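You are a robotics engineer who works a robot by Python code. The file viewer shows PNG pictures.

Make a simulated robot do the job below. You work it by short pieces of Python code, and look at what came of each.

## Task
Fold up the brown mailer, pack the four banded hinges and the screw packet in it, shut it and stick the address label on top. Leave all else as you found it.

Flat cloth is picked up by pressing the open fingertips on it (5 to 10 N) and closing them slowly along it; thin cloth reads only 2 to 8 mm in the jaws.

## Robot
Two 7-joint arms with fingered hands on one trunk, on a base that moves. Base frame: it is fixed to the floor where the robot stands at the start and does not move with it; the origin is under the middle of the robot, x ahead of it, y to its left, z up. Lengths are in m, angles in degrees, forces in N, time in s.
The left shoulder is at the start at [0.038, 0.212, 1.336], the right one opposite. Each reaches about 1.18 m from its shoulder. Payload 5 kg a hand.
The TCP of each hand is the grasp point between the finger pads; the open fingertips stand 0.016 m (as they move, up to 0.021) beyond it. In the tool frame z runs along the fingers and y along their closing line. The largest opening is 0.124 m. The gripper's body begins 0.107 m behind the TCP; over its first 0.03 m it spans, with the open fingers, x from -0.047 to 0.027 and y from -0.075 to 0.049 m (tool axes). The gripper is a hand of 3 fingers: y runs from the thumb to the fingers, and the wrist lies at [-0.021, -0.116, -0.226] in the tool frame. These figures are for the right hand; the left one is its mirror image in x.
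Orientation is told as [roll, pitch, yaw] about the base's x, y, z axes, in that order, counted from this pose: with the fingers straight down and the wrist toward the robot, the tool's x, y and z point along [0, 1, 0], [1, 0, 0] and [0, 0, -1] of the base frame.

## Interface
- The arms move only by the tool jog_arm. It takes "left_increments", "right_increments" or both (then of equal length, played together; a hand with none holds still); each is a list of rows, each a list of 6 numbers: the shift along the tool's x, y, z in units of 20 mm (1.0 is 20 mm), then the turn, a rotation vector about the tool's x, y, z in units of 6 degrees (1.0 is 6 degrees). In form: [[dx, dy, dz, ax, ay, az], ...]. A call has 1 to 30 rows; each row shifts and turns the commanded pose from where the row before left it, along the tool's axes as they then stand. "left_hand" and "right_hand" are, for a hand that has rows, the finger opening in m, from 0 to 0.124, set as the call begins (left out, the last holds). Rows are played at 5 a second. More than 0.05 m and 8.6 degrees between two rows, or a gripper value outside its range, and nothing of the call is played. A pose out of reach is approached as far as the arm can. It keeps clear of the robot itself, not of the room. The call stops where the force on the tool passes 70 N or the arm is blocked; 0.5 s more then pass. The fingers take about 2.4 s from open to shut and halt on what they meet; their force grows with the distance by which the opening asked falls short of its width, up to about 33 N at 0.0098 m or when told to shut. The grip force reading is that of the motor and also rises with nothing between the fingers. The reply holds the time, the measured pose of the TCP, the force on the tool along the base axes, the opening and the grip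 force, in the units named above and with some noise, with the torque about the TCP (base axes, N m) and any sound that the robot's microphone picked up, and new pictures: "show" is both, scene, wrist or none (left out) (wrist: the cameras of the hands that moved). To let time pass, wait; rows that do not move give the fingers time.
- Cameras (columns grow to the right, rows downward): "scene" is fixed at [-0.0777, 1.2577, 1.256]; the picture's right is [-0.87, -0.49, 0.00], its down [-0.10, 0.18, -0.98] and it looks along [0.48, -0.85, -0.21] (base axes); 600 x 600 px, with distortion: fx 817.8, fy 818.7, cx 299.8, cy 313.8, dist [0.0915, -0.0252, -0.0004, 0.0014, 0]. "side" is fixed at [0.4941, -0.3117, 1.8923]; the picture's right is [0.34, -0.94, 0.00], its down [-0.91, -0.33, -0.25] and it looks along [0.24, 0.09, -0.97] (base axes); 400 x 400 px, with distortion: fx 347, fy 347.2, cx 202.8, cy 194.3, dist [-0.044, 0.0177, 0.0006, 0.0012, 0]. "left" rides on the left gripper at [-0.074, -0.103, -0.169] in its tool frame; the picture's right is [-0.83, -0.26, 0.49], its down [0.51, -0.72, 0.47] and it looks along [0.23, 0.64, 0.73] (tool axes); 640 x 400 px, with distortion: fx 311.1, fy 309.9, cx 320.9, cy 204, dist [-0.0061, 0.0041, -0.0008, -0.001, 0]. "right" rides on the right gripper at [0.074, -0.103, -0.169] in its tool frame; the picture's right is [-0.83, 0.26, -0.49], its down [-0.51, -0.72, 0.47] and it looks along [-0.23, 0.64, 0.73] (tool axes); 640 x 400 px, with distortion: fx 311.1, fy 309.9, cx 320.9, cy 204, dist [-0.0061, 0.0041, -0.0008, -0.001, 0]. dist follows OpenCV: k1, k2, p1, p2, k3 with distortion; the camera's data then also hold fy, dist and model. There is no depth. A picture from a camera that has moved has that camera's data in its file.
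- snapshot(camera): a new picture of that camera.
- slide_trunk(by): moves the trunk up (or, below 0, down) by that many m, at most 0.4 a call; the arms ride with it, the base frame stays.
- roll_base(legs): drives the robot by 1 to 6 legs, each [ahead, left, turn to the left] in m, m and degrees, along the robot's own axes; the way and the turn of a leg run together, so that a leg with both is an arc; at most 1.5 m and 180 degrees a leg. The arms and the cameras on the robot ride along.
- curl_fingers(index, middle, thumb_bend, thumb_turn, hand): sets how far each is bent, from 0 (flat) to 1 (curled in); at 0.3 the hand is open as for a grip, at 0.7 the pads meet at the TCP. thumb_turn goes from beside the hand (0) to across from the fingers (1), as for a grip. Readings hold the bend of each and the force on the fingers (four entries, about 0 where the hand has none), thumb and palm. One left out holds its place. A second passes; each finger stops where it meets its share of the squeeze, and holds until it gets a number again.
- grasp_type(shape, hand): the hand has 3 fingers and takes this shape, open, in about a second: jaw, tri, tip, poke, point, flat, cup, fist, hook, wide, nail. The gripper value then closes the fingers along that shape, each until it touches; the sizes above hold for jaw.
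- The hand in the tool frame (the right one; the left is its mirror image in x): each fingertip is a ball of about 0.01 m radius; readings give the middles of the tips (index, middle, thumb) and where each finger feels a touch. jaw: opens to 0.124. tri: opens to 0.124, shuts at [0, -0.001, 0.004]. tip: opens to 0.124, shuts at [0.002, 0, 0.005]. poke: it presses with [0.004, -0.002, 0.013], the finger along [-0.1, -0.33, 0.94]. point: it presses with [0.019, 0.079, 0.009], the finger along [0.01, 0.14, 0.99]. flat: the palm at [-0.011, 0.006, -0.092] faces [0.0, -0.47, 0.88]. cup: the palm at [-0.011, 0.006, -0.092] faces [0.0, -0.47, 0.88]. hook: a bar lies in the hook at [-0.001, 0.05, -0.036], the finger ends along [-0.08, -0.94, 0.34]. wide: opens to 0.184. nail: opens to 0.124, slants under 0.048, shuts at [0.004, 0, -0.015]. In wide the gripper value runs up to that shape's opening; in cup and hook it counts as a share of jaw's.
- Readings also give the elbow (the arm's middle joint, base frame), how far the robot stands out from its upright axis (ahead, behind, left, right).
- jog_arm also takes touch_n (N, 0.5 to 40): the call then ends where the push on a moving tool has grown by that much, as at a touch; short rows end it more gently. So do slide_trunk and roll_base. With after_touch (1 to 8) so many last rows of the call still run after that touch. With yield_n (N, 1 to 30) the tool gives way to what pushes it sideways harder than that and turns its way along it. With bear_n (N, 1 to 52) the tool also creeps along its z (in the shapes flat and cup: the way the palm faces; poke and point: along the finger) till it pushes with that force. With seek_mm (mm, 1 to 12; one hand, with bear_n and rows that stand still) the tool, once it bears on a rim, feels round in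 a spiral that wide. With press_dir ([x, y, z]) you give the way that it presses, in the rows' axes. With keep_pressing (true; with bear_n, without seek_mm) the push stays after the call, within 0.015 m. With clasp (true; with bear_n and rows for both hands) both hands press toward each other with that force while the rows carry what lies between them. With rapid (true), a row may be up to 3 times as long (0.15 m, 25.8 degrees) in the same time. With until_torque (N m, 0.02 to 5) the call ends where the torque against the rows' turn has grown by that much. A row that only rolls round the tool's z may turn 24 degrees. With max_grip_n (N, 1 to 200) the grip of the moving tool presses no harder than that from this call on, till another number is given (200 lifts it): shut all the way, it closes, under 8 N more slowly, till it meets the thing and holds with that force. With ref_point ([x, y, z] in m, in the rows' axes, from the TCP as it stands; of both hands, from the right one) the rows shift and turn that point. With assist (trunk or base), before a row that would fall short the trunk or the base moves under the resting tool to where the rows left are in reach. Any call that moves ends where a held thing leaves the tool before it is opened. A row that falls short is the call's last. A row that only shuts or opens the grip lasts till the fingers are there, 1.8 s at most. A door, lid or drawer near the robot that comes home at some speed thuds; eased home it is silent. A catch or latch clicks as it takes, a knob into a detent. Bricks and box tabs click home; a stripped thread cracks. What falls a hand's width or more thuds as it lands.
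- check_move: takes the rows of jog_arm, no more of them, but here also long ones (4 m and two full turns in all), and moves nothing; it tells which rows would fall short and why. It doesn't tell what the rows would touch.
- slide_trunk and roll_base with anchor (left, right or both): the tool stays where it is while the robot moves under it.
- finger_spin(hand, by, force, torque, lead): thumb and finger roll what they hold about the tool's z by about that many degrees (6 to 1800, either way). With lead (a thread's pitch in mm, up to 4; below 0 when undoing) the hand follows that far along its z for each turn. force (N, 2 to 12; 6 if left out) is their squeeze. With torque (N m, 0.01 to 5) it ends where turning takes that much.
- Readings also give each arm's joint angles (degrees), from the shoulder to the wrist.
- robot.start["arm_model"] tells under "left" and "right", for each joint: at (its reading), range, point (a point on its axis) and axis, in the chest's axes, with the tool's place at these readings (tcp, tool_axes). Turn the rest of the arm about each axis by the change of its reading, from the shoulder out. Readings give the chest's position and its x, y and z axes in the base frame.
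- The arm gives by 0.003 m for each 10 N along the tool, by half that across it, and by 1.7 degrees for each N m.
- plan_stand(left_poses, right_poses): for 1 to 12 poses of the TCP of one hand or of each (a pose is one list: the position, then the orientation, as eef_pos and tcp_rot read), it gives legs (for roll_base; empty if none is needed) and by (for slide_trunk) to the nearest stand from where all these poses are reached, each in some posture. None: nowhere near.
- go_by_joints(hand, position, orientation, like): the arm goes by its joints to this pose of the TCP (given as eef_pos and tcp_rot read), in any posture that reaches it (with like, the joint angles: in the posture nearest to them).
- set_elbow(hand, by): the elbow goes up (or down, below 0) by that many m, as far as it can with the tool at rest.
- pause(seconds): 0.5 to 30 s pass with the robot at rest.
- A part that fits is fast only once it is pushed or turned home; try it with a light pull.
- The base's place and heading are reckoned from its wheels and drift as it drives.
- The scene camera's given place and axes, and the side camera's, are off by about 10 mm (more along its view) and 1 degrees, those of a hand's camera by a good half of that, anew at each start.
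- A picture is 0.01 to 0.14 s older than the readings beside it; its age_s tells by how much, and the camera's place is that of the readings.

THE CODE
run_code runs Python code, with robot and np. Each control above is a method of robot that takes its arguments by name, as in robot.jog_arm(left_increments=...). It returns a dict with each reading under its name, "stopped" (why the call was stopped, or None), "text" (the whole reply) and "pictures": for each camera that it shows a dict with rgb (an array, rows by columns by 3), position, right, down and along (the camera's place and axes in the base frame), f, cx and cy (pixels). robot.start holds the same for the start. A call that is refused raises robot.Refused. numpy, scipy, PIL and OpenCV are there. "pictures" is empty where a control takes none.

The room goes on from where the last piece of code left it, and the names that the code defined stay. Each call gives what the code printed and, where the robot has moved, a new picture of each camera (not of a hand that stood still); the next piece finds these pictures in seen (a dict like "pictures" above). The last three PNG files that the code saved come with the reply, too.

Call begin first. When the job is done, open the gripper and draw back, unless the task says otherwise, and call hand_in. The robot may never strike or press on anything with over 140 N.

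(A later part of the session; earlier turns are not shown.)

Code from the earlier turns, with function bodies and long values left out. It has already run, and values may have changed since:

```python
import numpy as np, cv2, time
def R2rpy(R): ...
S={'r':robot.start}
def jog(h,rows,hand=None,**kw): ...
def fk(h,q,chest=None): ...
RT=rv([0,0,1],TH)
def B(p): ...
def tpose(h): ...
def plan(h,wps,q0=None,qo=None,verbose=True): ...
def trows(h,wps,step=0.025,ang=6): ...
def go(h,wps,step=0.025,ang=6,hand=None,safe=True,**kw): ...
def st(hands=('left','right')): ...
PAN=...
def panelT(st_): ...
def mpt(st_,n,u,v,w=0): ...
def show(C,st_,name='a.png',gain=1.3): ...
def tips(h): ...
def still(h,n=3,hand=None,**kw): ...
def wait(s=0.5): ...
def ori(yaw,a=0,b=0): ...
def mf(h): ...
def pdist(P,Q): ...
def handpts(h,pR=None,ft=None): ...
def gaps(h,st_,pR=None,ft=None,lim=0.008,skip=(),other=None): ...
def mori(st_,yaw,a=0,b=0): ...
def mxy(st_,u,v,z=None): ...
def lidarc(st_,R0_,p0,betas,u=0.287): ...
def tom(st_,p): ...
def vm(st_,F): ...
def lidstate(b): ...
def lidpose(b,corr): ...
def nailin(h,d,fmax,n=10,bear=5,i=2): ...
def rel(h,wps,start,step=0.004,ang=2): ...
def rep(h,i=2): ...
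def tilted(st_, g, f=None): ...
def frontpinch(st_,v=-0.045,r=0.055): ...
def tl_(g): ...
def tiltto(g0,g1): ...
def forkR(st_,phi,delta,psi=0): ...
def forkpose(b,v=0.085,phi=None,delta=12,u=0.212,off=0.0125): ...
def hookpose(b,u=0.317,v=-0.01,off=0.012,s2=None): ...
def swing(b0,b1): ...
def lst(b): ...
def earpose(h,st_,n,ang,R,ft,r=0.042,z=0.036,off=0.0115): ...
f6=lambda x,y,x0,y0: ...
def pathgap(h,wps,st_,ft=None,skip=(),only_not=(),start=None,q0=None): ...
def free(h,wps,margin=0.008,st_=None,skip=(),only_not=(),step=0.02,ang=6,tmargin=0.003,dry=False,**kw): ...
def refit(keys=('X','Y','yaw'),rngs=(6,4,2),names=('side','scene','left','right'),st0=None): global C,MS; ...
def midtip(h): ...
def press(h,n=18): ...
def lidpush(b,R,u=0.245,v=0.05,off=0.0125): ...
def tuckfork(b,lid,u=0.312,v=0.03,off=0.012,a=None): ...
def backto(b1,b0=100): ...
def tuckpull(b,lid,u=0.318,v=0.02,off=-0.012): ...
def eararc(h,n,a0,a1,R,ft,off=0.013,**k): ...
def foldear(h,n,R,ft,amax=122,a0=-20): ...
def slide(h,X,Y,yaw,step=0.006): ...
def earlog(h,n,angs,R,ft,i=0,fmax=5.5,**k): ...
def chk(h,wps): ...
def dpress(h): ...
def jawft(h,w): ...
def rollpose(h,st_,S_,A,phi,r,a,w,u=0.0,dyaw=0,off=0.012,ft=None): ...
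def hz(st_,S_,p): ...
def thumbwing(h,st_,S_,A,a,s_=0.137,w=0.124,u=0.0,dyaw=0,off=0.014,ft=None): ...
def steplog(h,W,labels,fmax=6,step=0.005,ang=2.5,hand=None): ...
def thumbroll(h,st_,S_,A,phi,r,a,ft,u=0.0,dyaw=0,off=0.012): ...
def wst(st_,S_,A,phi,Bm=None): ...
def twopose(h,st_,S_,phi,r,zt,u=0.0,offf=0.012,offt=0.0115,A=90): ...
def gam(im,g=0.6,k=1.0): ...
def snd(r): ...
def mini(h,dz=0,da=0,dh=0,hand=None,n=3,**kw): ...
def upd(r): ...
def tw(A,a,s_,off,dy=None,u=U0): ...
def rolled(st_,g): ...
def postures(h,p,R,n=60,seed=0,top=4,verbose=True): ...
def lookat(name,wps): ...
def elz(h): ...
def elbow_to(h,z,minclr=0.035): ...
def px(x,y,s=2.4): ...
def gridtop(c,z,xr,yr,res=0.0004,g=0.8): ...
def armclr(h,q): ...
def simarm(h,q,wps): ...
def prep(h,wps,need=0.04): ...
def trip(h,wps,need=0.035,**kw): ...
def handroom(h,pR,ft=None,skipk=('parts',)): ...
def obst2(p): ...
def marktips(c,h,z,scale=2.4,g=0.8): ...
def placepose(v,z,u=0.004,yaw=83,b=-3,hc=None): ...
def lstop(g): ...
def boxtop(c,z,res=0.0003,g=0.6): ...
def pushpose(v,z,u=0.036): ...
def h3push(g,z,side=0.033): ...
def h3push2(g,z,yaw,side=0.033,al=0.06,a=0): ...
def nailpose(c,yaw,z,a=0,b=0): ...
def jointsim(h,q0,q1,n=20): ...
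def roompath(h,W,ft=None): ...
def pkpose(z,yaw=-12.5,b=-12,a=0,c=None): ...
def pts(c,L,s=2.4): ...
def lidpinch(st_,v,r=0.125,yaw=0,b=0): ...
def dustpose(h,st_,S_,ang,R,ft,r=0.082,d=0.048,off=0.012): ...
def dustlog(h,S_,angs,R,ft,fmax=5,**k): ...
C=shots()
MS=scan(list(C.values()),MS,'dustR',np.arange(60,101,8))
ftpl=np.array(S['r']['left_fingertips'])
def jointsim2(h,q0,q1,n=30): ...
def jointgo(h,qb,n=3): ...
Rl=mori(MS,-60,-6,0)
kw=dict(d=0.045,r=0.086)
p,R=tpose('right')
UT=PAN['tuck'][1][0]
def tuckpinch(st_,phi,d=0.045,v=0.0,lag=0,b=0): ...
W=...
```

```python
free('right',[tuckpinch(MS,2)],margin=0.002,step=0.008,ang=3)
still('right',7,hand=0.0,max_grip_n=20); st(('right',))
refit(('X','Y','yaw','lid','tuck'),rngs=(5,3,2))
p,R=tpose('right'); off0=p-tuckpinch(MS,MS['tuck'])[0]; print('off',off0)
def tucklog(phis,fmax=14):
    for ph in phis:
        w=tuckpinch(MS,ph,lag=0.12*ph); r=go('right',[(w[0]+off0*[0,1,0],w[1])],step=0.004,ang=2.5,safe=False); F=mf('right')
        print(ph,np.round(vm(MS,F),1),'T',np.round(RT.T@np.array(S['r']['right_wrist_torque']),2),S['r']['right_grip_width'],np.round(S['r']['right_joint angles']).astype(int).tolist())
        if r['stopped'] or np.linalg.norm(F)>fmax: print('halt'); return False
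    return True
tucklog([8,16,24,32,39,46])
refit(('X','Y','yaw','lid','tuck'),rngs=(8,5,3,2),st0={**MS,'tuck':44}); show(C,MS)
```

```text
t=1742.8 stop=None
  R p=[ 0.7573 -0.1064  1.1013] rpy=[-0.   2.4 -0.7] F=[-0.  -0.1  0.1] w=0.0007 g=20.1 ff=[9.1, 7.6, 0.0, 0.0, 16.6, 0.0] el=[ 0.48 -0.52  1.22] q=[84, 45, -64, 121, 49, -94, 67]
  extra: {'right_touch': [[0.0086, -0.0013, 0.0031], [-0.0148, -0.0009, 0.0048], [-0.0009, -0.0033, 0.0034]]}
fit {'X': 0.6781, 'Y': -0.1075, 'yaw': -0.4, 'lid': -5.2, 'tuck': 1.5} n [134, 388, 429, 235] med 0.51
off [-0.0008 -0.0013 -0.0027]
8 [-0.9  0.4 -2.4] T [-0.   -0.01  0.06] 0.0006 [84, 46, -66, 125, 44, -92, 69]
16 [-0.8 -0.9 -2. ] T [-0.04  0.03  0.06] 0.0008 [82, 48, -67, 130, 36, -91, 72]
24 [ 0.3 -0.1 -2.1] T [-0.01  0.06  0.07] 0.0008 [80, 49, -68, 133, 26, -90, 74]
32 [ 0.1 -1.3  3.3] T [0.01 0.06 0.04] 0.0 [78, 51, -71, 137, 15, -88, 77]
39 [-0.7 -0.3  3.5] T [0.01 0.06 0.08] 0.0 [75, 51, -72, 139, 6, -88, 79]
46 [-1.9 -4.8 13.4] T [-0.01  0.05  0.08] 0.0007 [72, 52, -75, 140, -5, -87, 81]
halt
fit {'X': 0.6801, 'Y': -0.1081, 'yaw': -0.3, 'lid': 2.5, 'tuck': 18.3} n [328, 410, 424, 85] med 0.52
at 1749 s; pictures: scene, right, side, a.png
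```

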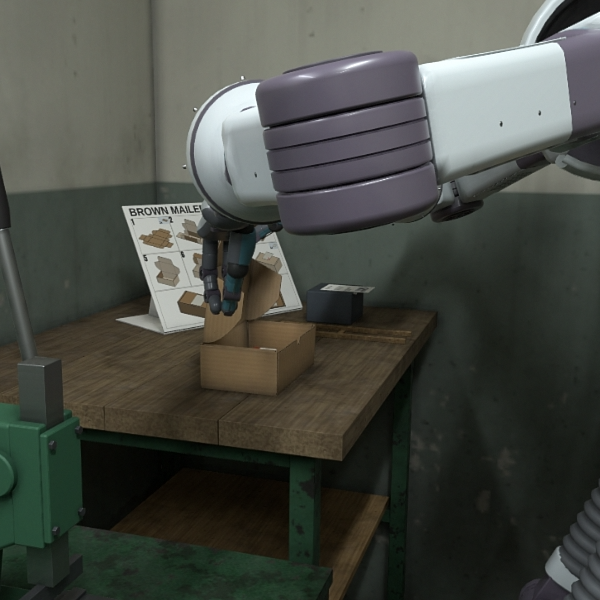

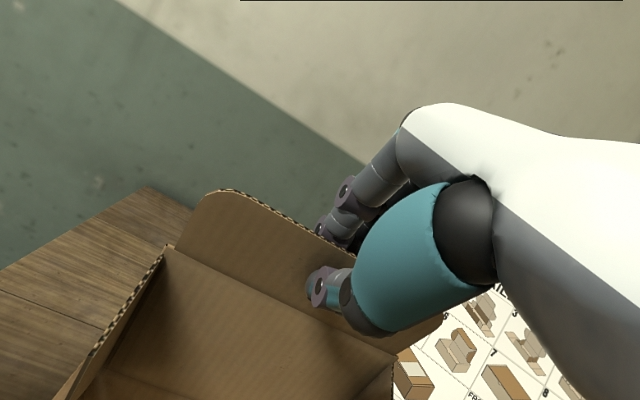

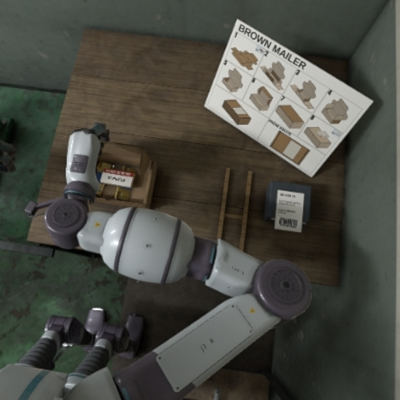

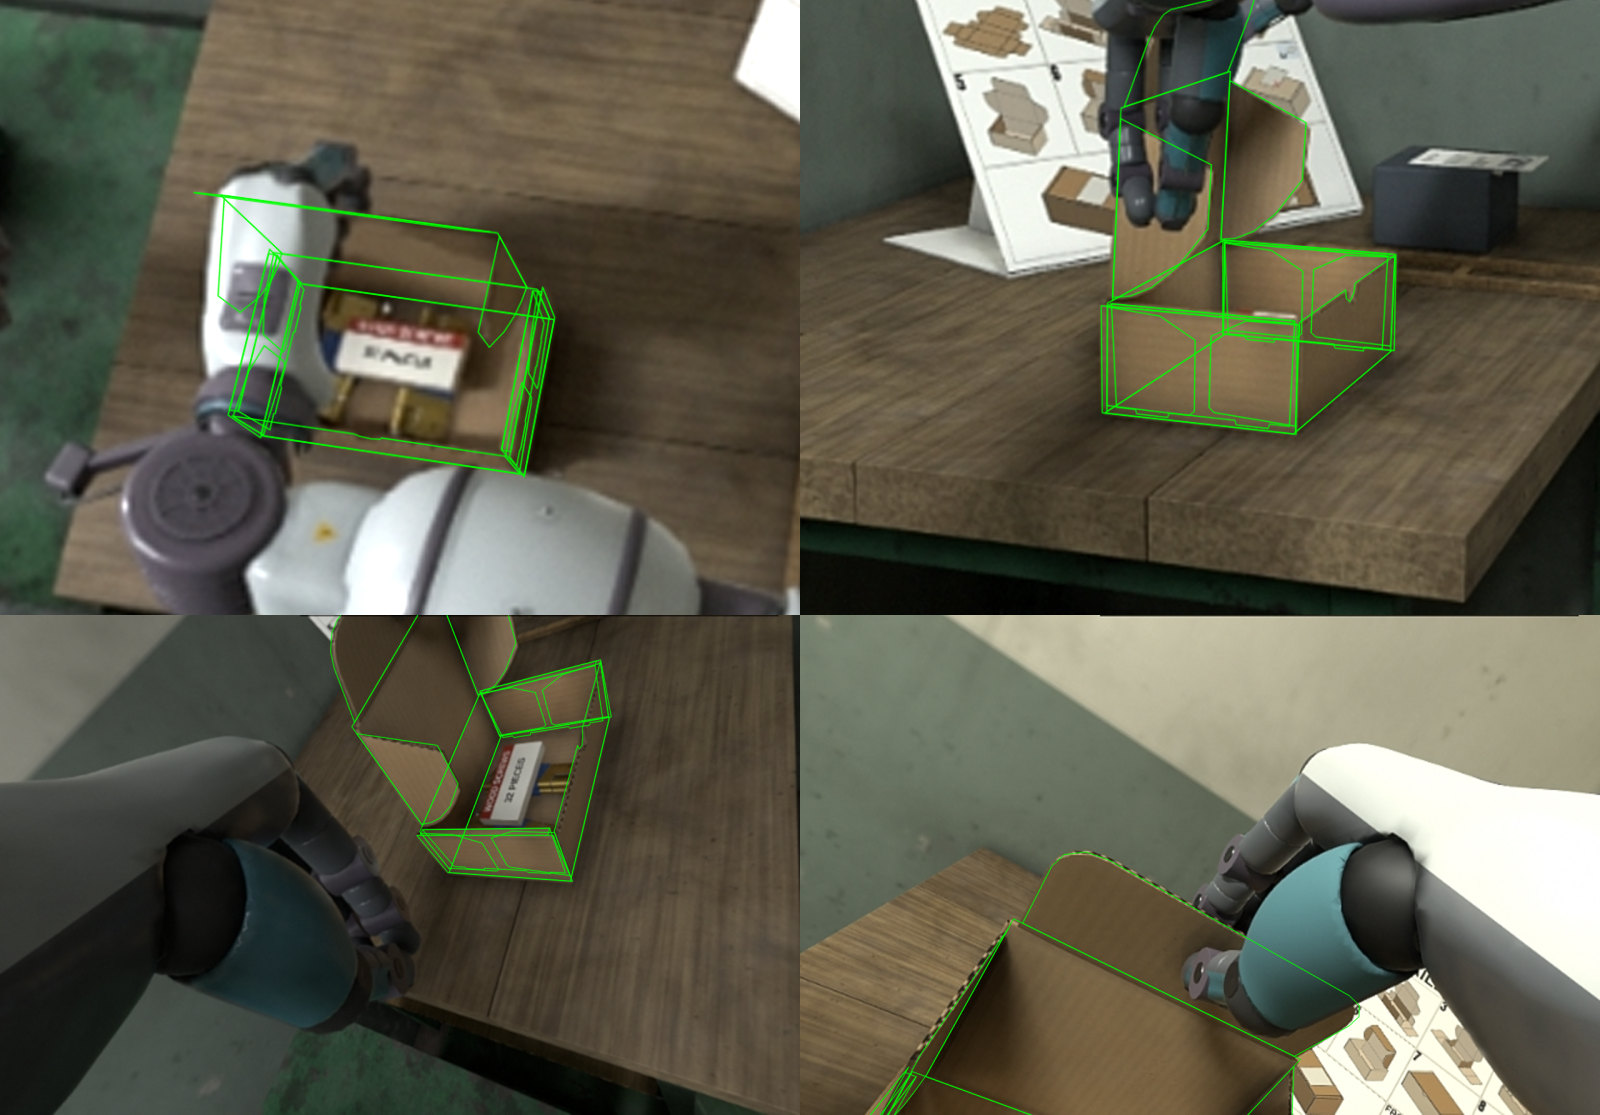

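```python
wait(0.5); st(('right',))
def onpanel(st_,n,p):
    Rp_,t=panelT(st_)[n]; return (np.array(p)-t)@Rp_
print('tips on tuck',np.round([onpanel(MS,'tuck',t)-[UT,0,0] for t in tips('right')],4))
print(np.round(tpose('right')[0]-tuckpinch({**MS,'lid':-5.2,'X':0.6781},46,lag=5.5)[0],4))
refit(('X','Y','yaw','lid','tuck','back','front'),rngs=(4,3,2))
```

```text
t=1749.6 stop=None
  R p=[ 0.7208 -0.1059  1.0965] rpy=[  0.1 -36.3  -0.6] F=[-2.  -4.9 15.1] w=0.0007 g=19.8 ff=[11.4, 11.5, 0.0, 0.1, 20.1, 0.1] el=[ 0.42 -0.56  1.16] q=[73, 52, -75, 140, -5, -87, 81]
  extra: {'right_touch': [[0.0091, 0.0017, 0.0036], [-0.0139, 0.0006, 0.0029], [-0.0007, -0.0027, 0.0046]]}
tips on tuck [[ 0.0414  0.0111 -0.0076]
 [ 0.0409 -0.0111 -0.007 ]
 [ 0.0403  0.0029  0.0094]]
[-0.0021 -0.0005  0.0026]
fit {'X': 0.6796, 'Y': -0.1079, 'yaw': -0.4, 'lid': 7.5, 'tuck': 12.5, 'back': 88.0, 'front': 88.2} n [328, 415, 438, 87] med 0.49
at 1750 s; pictures: scene, side
```

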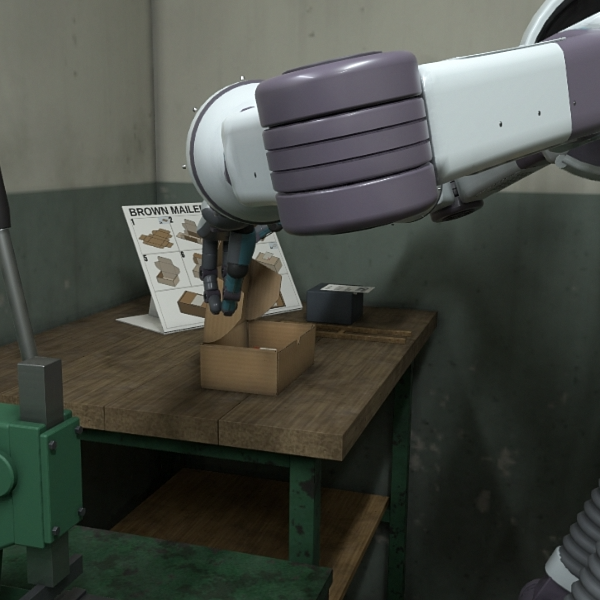

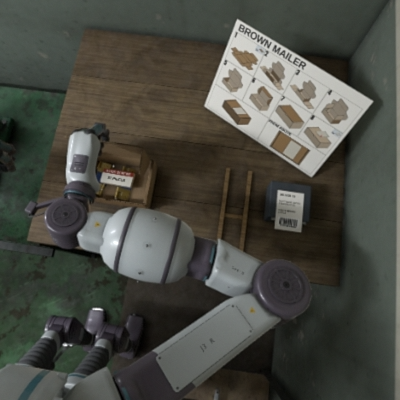

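```python
for k in range(5):
    p,R=tpose('right'); F=mf('right')
    dw=np.array([0.0,np.clip(F[1]*0.00012,-0.0007,0.0007),-0.0015]); 
    rows=[[float(x) for x in list(R.T@dw/0.02)+[0,0,0]]]+[[0.0]*6]*2
    r=jog('right',rows); F=mf('right'); print(k,np.round(tpose('right')[0],4),np.round(vm(MS,F),1))
    if np.linalg.norm(F)>21 or r['stopped']: break
refit(('X','Y','yaw','lid','tuck','back'),rngs=(10,6,4,2),st0={**MS,'tuck':30,'lid':0}); show(C,MS)
print('tips on tuck',np.round([onpanel(MS,'tuck',t)-[UT,0,0] for t in tips('right')],4))
```

```text
0 [ 0.7211 -0.1061  1.0965] [-2.4 -4.6 16. ]
1 [ 0.7204 -0.1058  1.0969] [-2.6 -2.9 18.5]
2 [ 0.7206 -0.1059  1.0966] [-2.6 -1.8 19.4]
3 [ 0.7201 -0.1068  1.0965] [-3.  -1.  20.6]
4 [ 0.7203 -0.1065  1.0953] [-3.2 -0.3 22.2]
fit {'X': 0.6793, 'Y': -0.1081, 'yaw': -0.6, 'lid': 6.1, 'tuck': 22.2, 'back': 87.7} n [322, 411, 440, 94] med 0.51
tips on tuck [[ 0.0414  0.0126 -0.0089]
 [ 0.0404 -0.0122 -0.0086]
 [ 0.0405  0.0026  0.008 ]]
at 1753 s; pictures: scene, side, a.png
```

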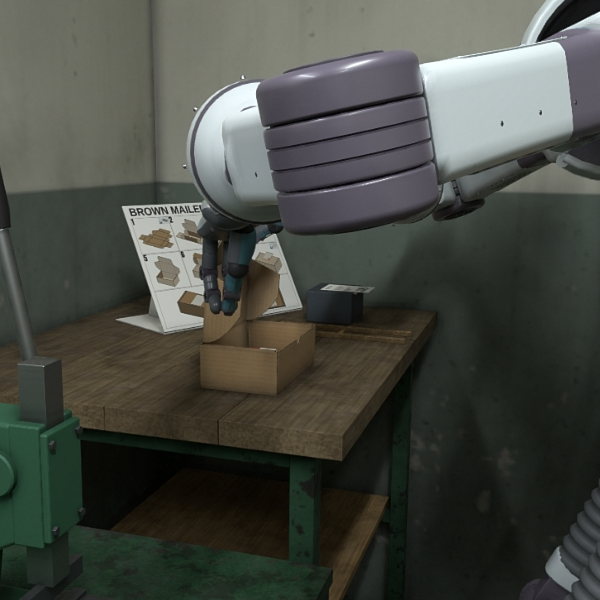

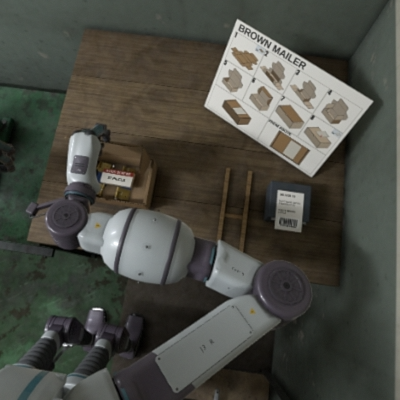

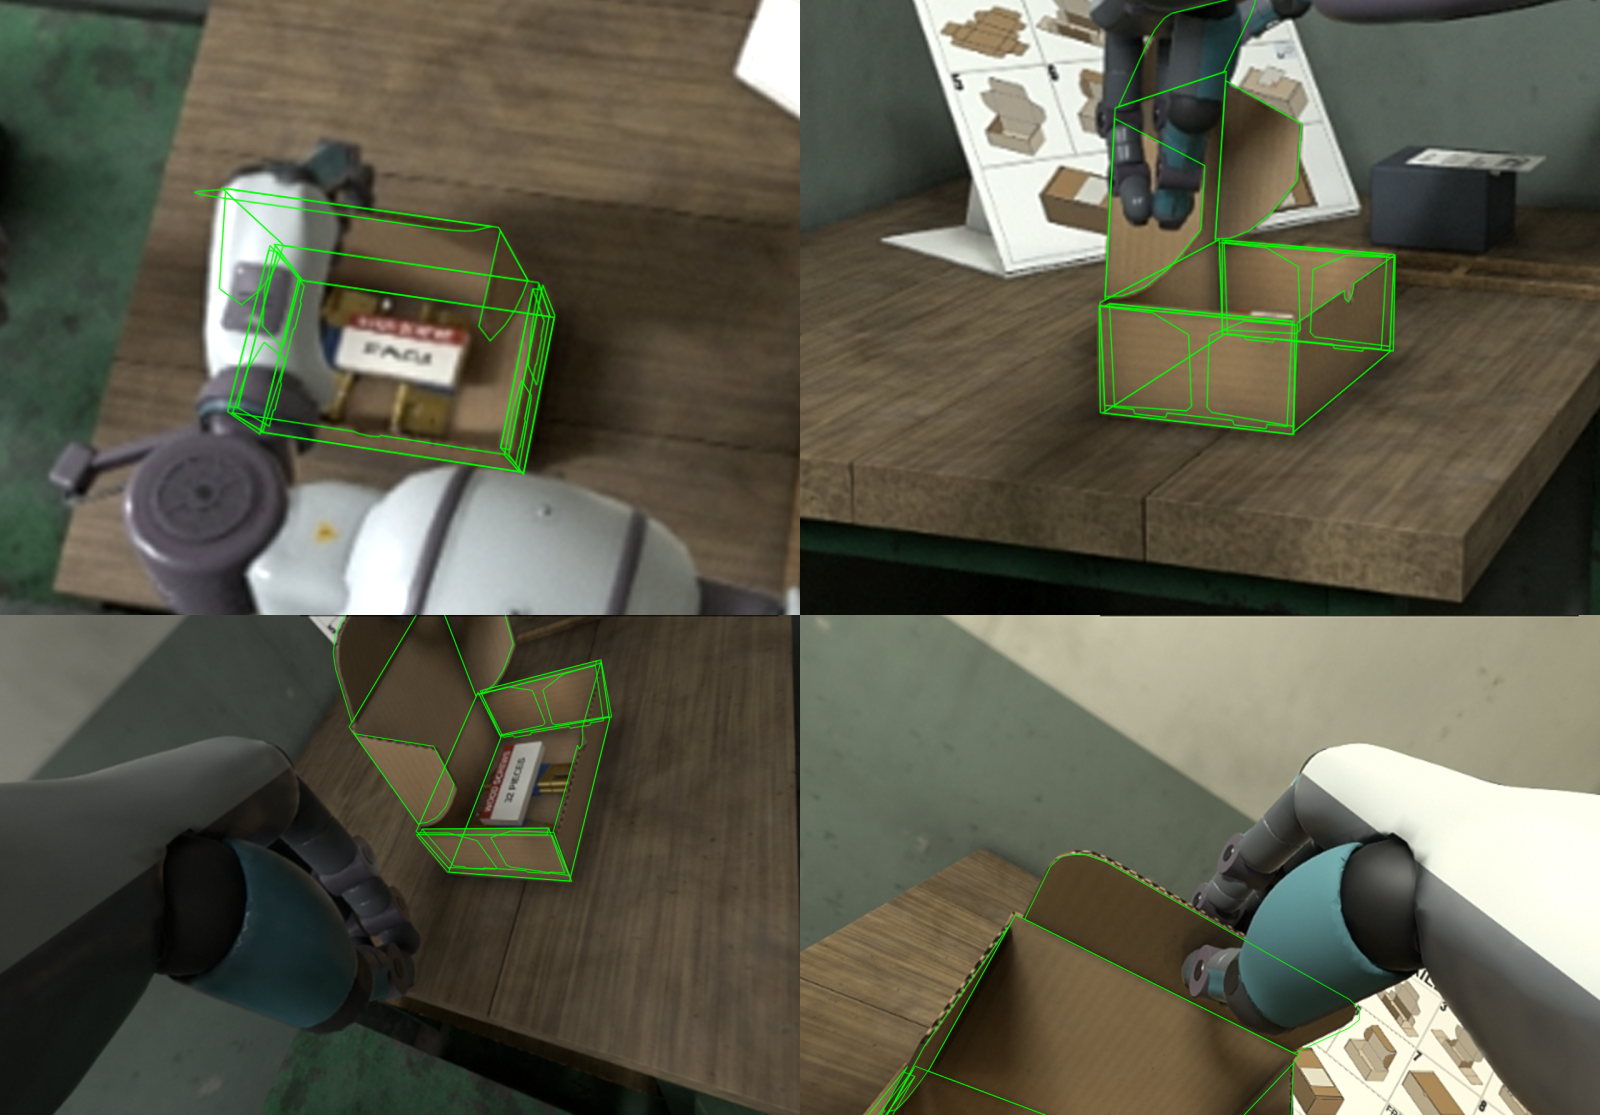

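```python
def rstep(h,dw,da=0,n=2):
    p,R=tpose(h); rows=[[float(x) for x in list(R.T@np.array(dw)/0.02)+list(R.T@np.array([0,1,0])*da/6)]]+[[0.0]*6]*n
    return jog(h,rows)
print(R2rpy(tpose('right')[1]))
for k in range(6):
    r=rstep('right',[-0.0008,0,-0.0008],-2.5); F=mf('right'); print(k,np.round(tpose('right')[0],4),np.round(R2rpy(tpose('right')[1]),1),np.round(vm(MS,F),1),S['r']['right_grip_width'],S['r']['right_joint angles'][3])
    if np.linalg.norm(F)>27 or r['stopped']: break
refit(('X','Y','yaw','lid','tuck','back'),rngs=(10,6,4,2),st0={**MS,'tuck':38,'lid':2}); show(C,MS)
print('tips on tuck',np.round([onpanel(MS,'tuck',t)-[UT,0,0] for t in tips('right')],4))
```

```text
[ -0.  -36.7  -0.6]
0 [ 0.721  -0.1054  1.0904] [  0.1 -38.9  -0.7] [-2.5  0.5 17.5] 0.0 140.0
1 [ 0.7201 -0.1059  1.0896] [  0.1 -41.5  -0.5] [-1.7 -0.1 13.5] 0.0 140.0
2 [ 0.7185 -0.1071  1.0877] [  0.1 -43.8  -0.6] [-1.6  0.2 11.8] 0.0 139.9
3 [ 0.7178 -0.107   1.0861] [  0.3 -46.8  -0.7] [-1.8 -0.4 11.7] 0.0 139.6
4 [ 0.7173 -0.1065  1.0856] [  0.3 -49.1  -0.8] [-1.8 -1.  10.3] 0.0 139.4
5 [ 0.7178 -0.1066  1.0852] [  0.3 -51.1  -0.7] [-1.4  1.   8.6] 0.0 139.0
fit {'X': 0.6794, 'Y': -0.1086, 'yaw': -0.5, 'lid': 3.4, 'tuck': 50.7, 'back': 86.2} n [338, 410, 470, 123] med 0.54
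tips on tuck [[ 0.0399  0.0129 -0.0099]
 [ 0.0389 -0.0119 -0.0094]
 [ 0.0413  0.0033  0.008 ]]
at 1758 s; pictures: scene, right, side, a.png
```

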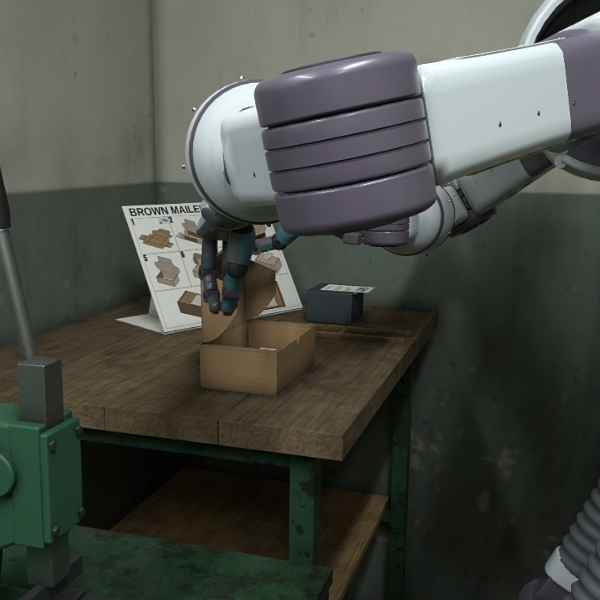

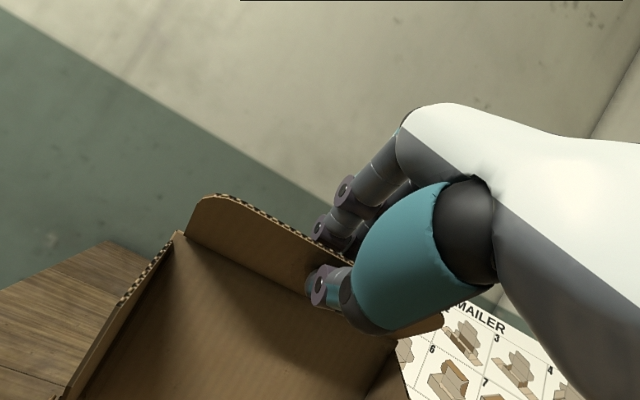

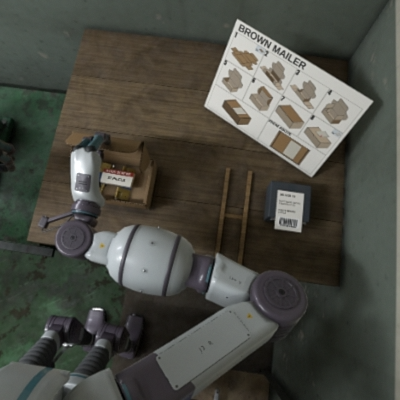

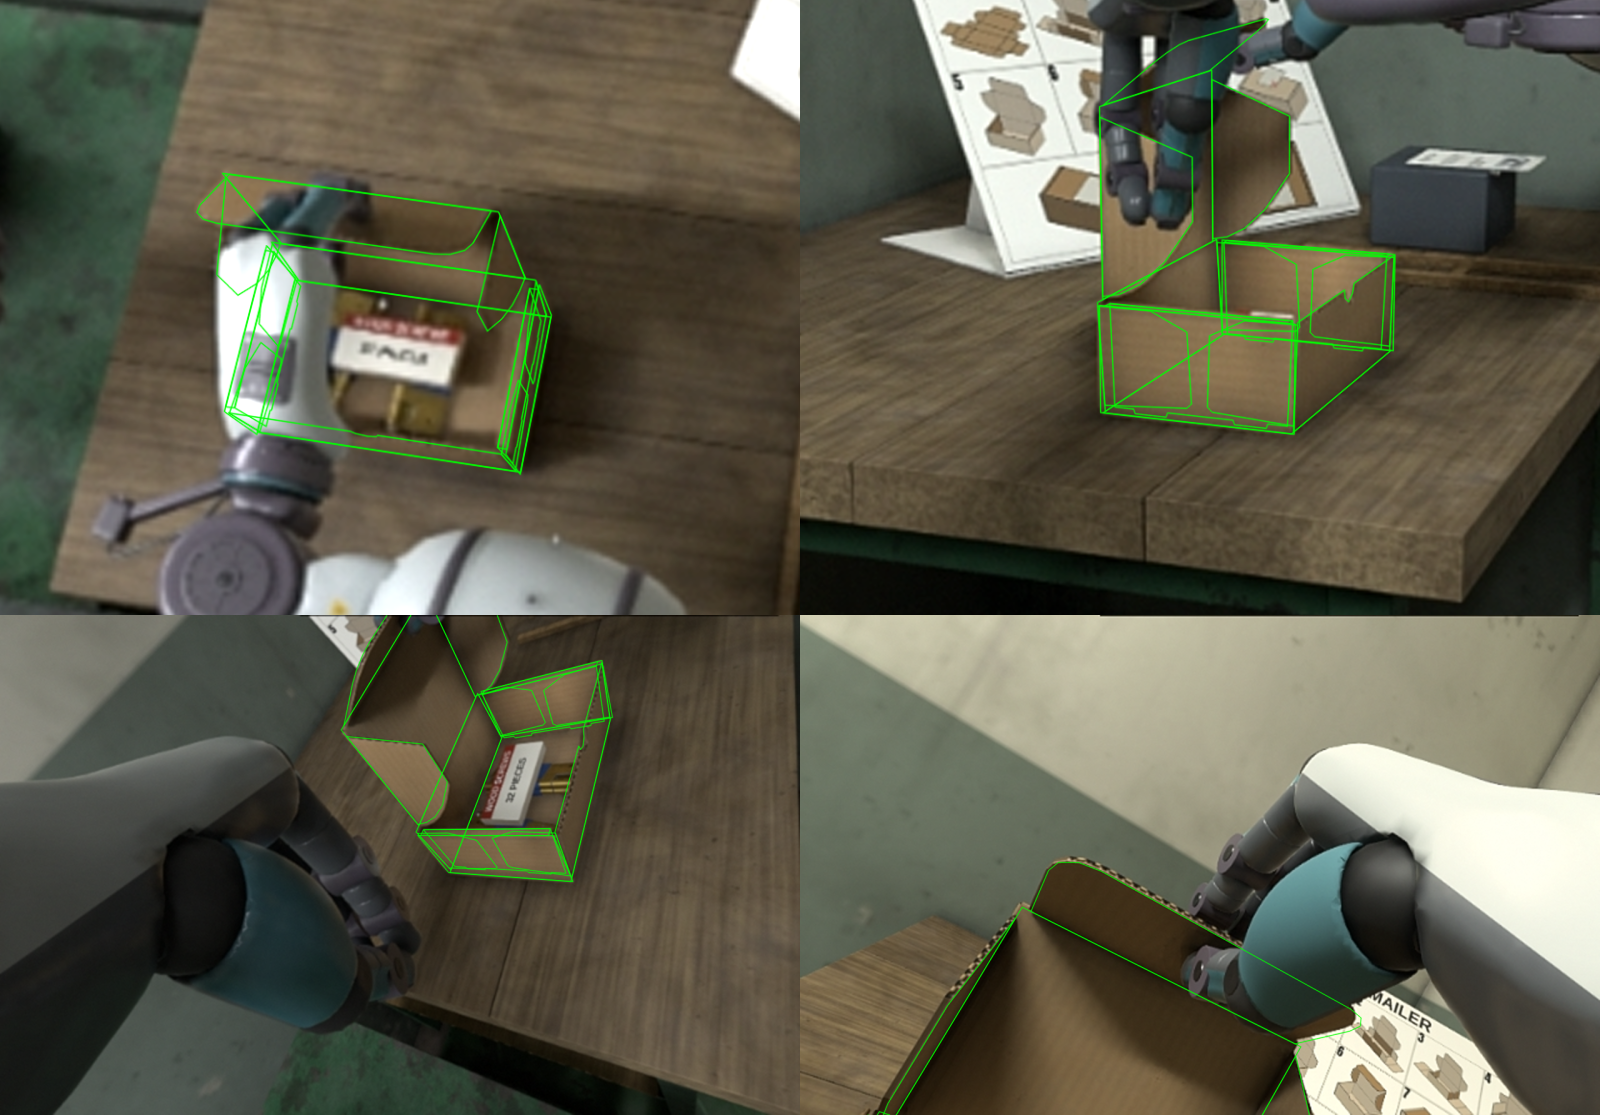

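```python
for k in range(8):
    r=rstep('right',[0.0009,0,-0.003],-2.2,n=1); F=mf('right'); print(k,np.round(tom(MS,tpose('right')[0]),4),np.round(R2rpy(tpose('right')[1]),1),np.round(vm(MS,F),1),S['r']['right_grip_width'])
    if np.linalg.norm(F)>16 or r['stopped']: break
refit(('X','Y','yaw','lid','tuck','back'),rngs=(10,6,4,2),st0={**MS,'tuck':90,'lid':-9,'back':88}); show(C,MS)
print('tips on tuck',np.round([onpanel(MS,'tuck',t)-[UT,0,0] for t in tips('right')],4))
```

```text
0 [0.0372 0.0028 0.2278] [  0.1 -53.7  -0.3] [-1.9  0.9  9.5] 0.0
1 [0.0375 0.0026 0.2255] [  0.2 -56.   -0.7] [-1.2  0.8  9.2] 0.0
2 [0.0399 0.0017 0.2228] [  0.1 -58.2  -0.6] [-0.9  0.1  7.8] 0.0
3 [0.0406 0.0029 0.2193] [  0.1 -60.4  -0.3] [-0.8  1.3  8.7] 0.0
4 [0.0419 0.0036 0.216 ] [  0.2 -62.5  -0.7] [-1.8  1.6  7.6] 0.0
5 [0.0435 0.0036 0.2139] [  0.1 -64.8  -0.6] [-1.1  0.5  8.9] 0.0
6 [0.0438 0.0029 0.2111] [  0.9 -67.   -1.2] [-2.4 -0.7  9.1] 0.0
7 [0.0448 0.0031 0.2071] [  0.7 -69.2  -1. ] [-1.   3.1  8.8] 0.0
fit {'X': 0.6796, 'Y': -0.1083, 'yaw': -0.6, 'lid': -7.4, 'tuck': 94.3, 'back': 87.9} n [383, 413, 462, 113] med 0.48
tips on tuck [[ 0.0381  0.0122 -0.0073]
 [ 0.0378 -0.0131 -0.0071]
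 [ 0.0453  0.0033  0.0099]]
at 1763 s; pictures: scene, right, side, a.png
```

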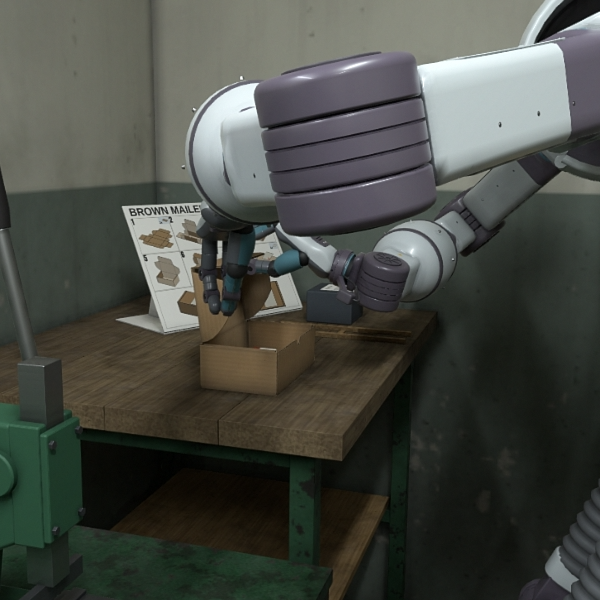

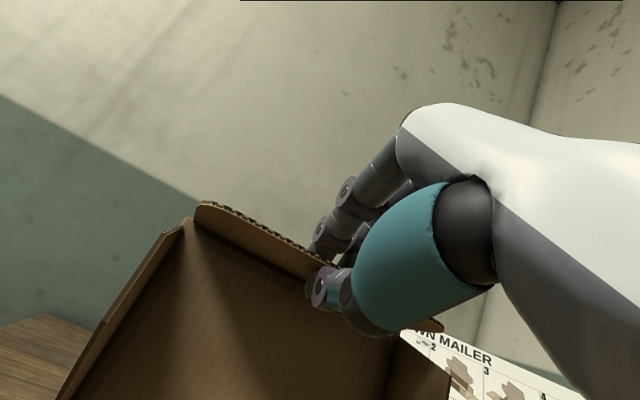

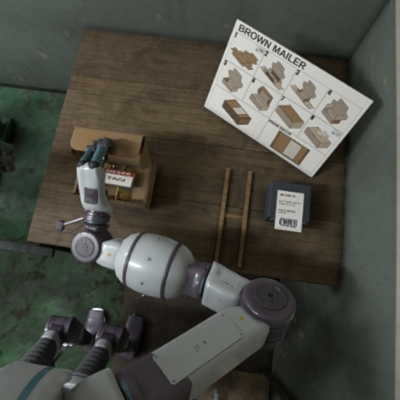

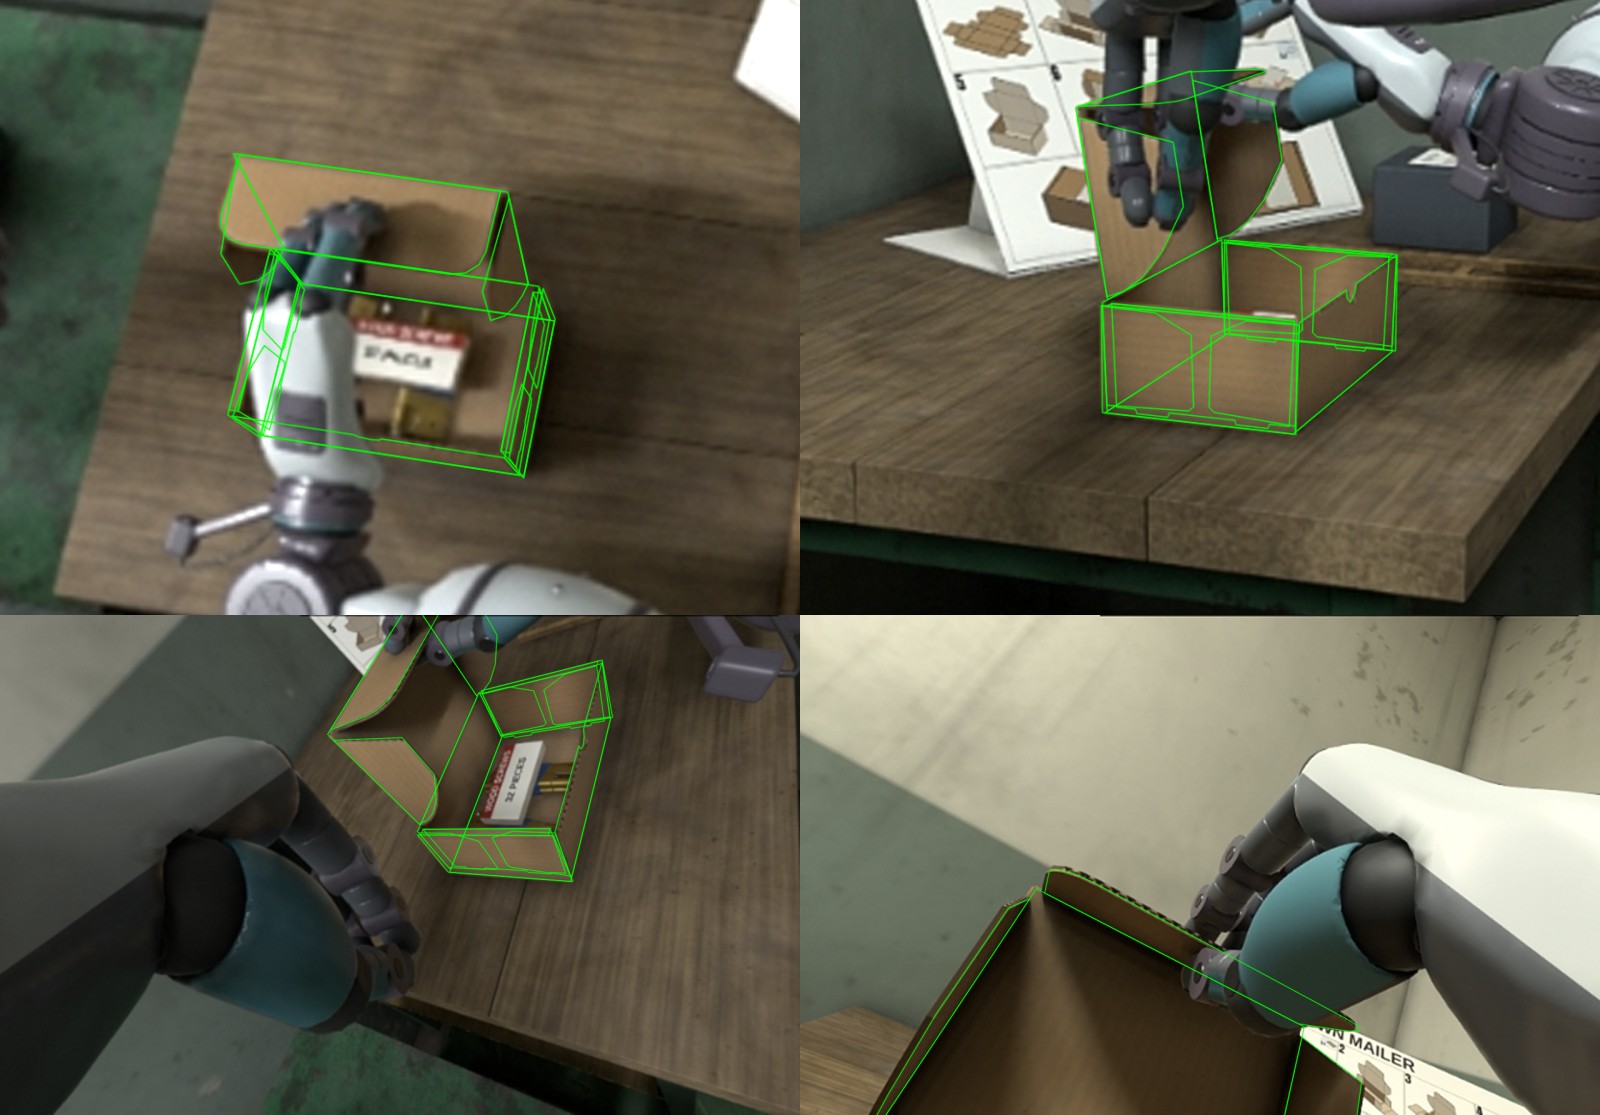

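```python
for k in range(9):
    r=rstep('right',[-0.0006,0,0.003],2.2,n=1); F=mf('right'); print(k,np.round(tom(MS,tpose('right')[0]),4),np.round(vm(MS,F),1))
    if F[2]<0.5: break
still('right',6,hand=0.04); wait(0.5)
refit(('X','Y','yaw','lid','tuck','back'),rngs=(10,6,4,2),st0={**MS,'tuck':56,'lid':-1,'back':88}); print(gaps('right',MS,lim=0.02))
p,R=tpose('right'); free('right',[(p-R[:,2]*0.055,R)],margin=0.002,step=0.01)
refit(('X','Y','yaw','lid','tuck','back','dustL','dustR'),rngs=(5,3,2)); show(C,MS); st(('right',))
```

```text
0 [0.0438 0.0029 0.2093] [-0.5  1.3  8. ]
1 [0.0437 0.0038 0.2115] [-1.9 -0.5  5.8]
2 [0.0428 0.0039 0.2146] [-1.7  2.2  6.1]
3 [0.0433 0.003  0.2173] [-0.8  3.2  4.1]
4 [0.0425 0.0025 0.2197] [-0.6  1.1  4.3]
5 [0.0421 0.003  0.2219] [-0.2  1.3  4.2]
6 [0.0418 0.0034 0.2246] [-0.1  2.2  3.7]
7 [0.0415 0.0025 0.2259] [0.1 0.8 3. ]
8 [0.0407 0.0021 0.2302] [0.3 3.  1.5]
fit {'X': 0.6803, 'Y': -0.1092, 'yaw': -0.7, 'lid': 2.8, 'tuck': 57.2, 'back': 85.8} n [328, 399, 466, 107] med 0.48
{'tuck': ('thbtip', 18)}
plan right: err 0.0264 room 0.088 ('upper', 'rack') other 0.172 ('cam', 'palm') jmarg 1(j4) q=[43, 44, -53, 143, -29, -79, 67] elbow=[ 0.33 -0.52  1.02]
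Traceback (most recent call last):
  File "code221", line 6, in <module>
    p,R=tpose('right'); free('right',[(p-R[:,2]*0.055,R)],margin=0.002,step=0.01)
                        ~~~~^^^^^^^^^^^^^^^^^^^^^^^^^^^^^^^^^^^^^^^^^^^^^^^^^^^^^
RuntimeError: unsafe plan
at 1773 s; pictures: scene, right, side
```

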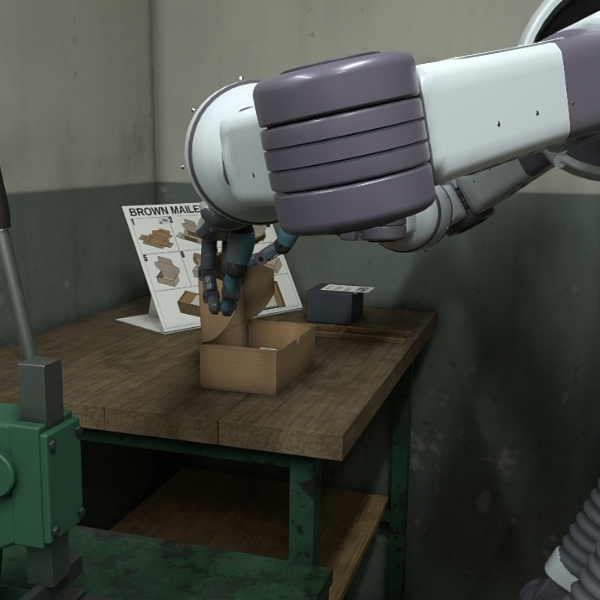

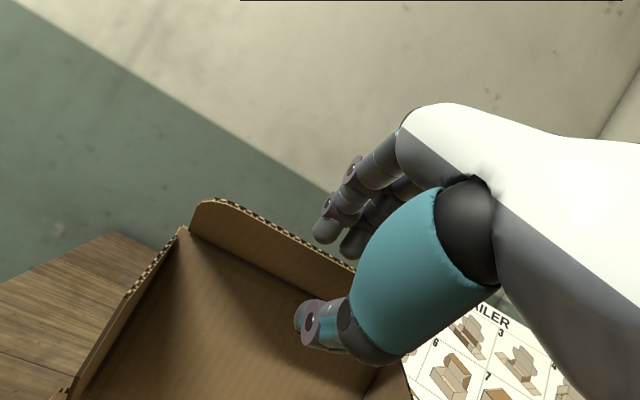

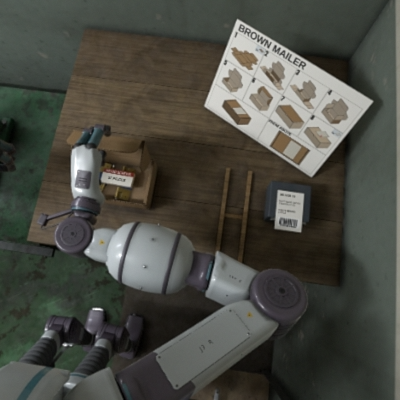

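```python
r=S['r']; print(r['trunk travel left (down, up)'],r['chest position'],r['robot x, y, heading'],r['stands out'])
print(RT.T@fk('right',r['right_joint angles'])[2][1],RT.T@fk('left',r['left_joint angles'])[2][1])
p,R=tpose('right'); f10=jawft('right',0.10)
W=[(p+[-0.004,0,0.012],mori(MS,0,-30)),(p+[-0.004,0,0.035],mori(MS,0,-10)),(p+[0.0,0,0.08],mori(MS,0,0))]
print(pathgap('right',W,MS,ft=f10)); plan('right',W); print(gaps('right',MS,ft=f10,lim=0.03))
```

```text
[-0.52, 0.044] [0.1201, 0.0322, 1.3417] [0.1016, 0.0292, 12.4] [0.656, 0.26, 0.722, 0.649]
[ 0.1435 -0.2056  1.3361] [0.1432 0.2178 1.3361]
((0.0299, 'thbtip', 'tuck', 1), (0.1594, 'cam', 'palm', 0), (0.1766, 'thbtip', 'table', 0))
plan right: err 0.0001 room 0.100 ('upper', 'rack') other 0.162 ('cam', 'palm') jmarg 4(j4) q=[88, 46, -61, 128, 52, -99, 70] elbow=[ 0.49 -0.53  1.24]
{}
at 1773 s; pictures: none, as the robot has not moved
```

```python
still('right',7,hand=0.10)
free('right',W,margin=0.008,step=0.012,ang=4)
trip('right',[(np.array([0.70,-0.26,1.15]),ori(10,-10,5))],step=0.02,ang=5)
refit(('X','Y','yaw','lid','tuck','back','front','dustL','dustR'),rngs=(5,3,2)); show(C,MS); st()
import dis; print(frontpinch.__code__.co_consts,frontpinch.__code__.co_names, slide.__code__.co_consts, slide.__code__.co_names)
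```

```text
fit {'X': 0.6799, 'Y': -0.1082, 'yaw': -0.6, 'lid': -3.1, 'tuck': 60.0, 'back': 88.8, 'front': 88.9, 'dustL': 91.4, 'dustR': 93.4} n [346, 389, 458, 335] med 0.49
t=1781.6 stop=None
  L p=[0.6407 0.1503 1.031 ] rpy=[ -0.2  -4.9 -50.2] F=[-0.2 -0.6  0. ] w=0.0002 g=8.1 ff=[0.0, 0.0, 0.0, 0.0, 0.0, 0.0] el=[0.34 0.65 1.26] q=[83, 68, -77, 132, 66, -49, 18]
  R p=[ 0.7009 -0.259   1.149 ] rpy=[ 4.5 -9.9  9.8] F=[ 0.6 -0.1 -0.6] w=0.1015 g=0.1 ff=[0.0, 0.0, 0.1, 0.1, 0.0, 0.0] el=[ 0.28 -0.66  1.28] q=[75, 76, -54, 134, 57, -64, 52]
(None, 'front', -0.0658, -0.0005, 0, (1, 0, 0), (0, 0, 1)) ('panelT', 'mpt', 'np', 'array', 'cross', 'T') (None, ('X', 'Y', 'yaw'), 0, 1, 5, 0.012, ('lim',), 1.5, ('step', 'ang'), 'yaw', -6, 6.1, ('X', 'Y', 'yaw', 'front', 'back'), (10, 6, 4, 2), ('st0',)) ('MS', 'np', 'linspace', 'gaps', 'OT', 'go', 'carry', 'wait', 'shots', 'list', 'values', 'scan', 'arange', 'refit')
at 1782 s; pictures: scene, right, side, a.png
```

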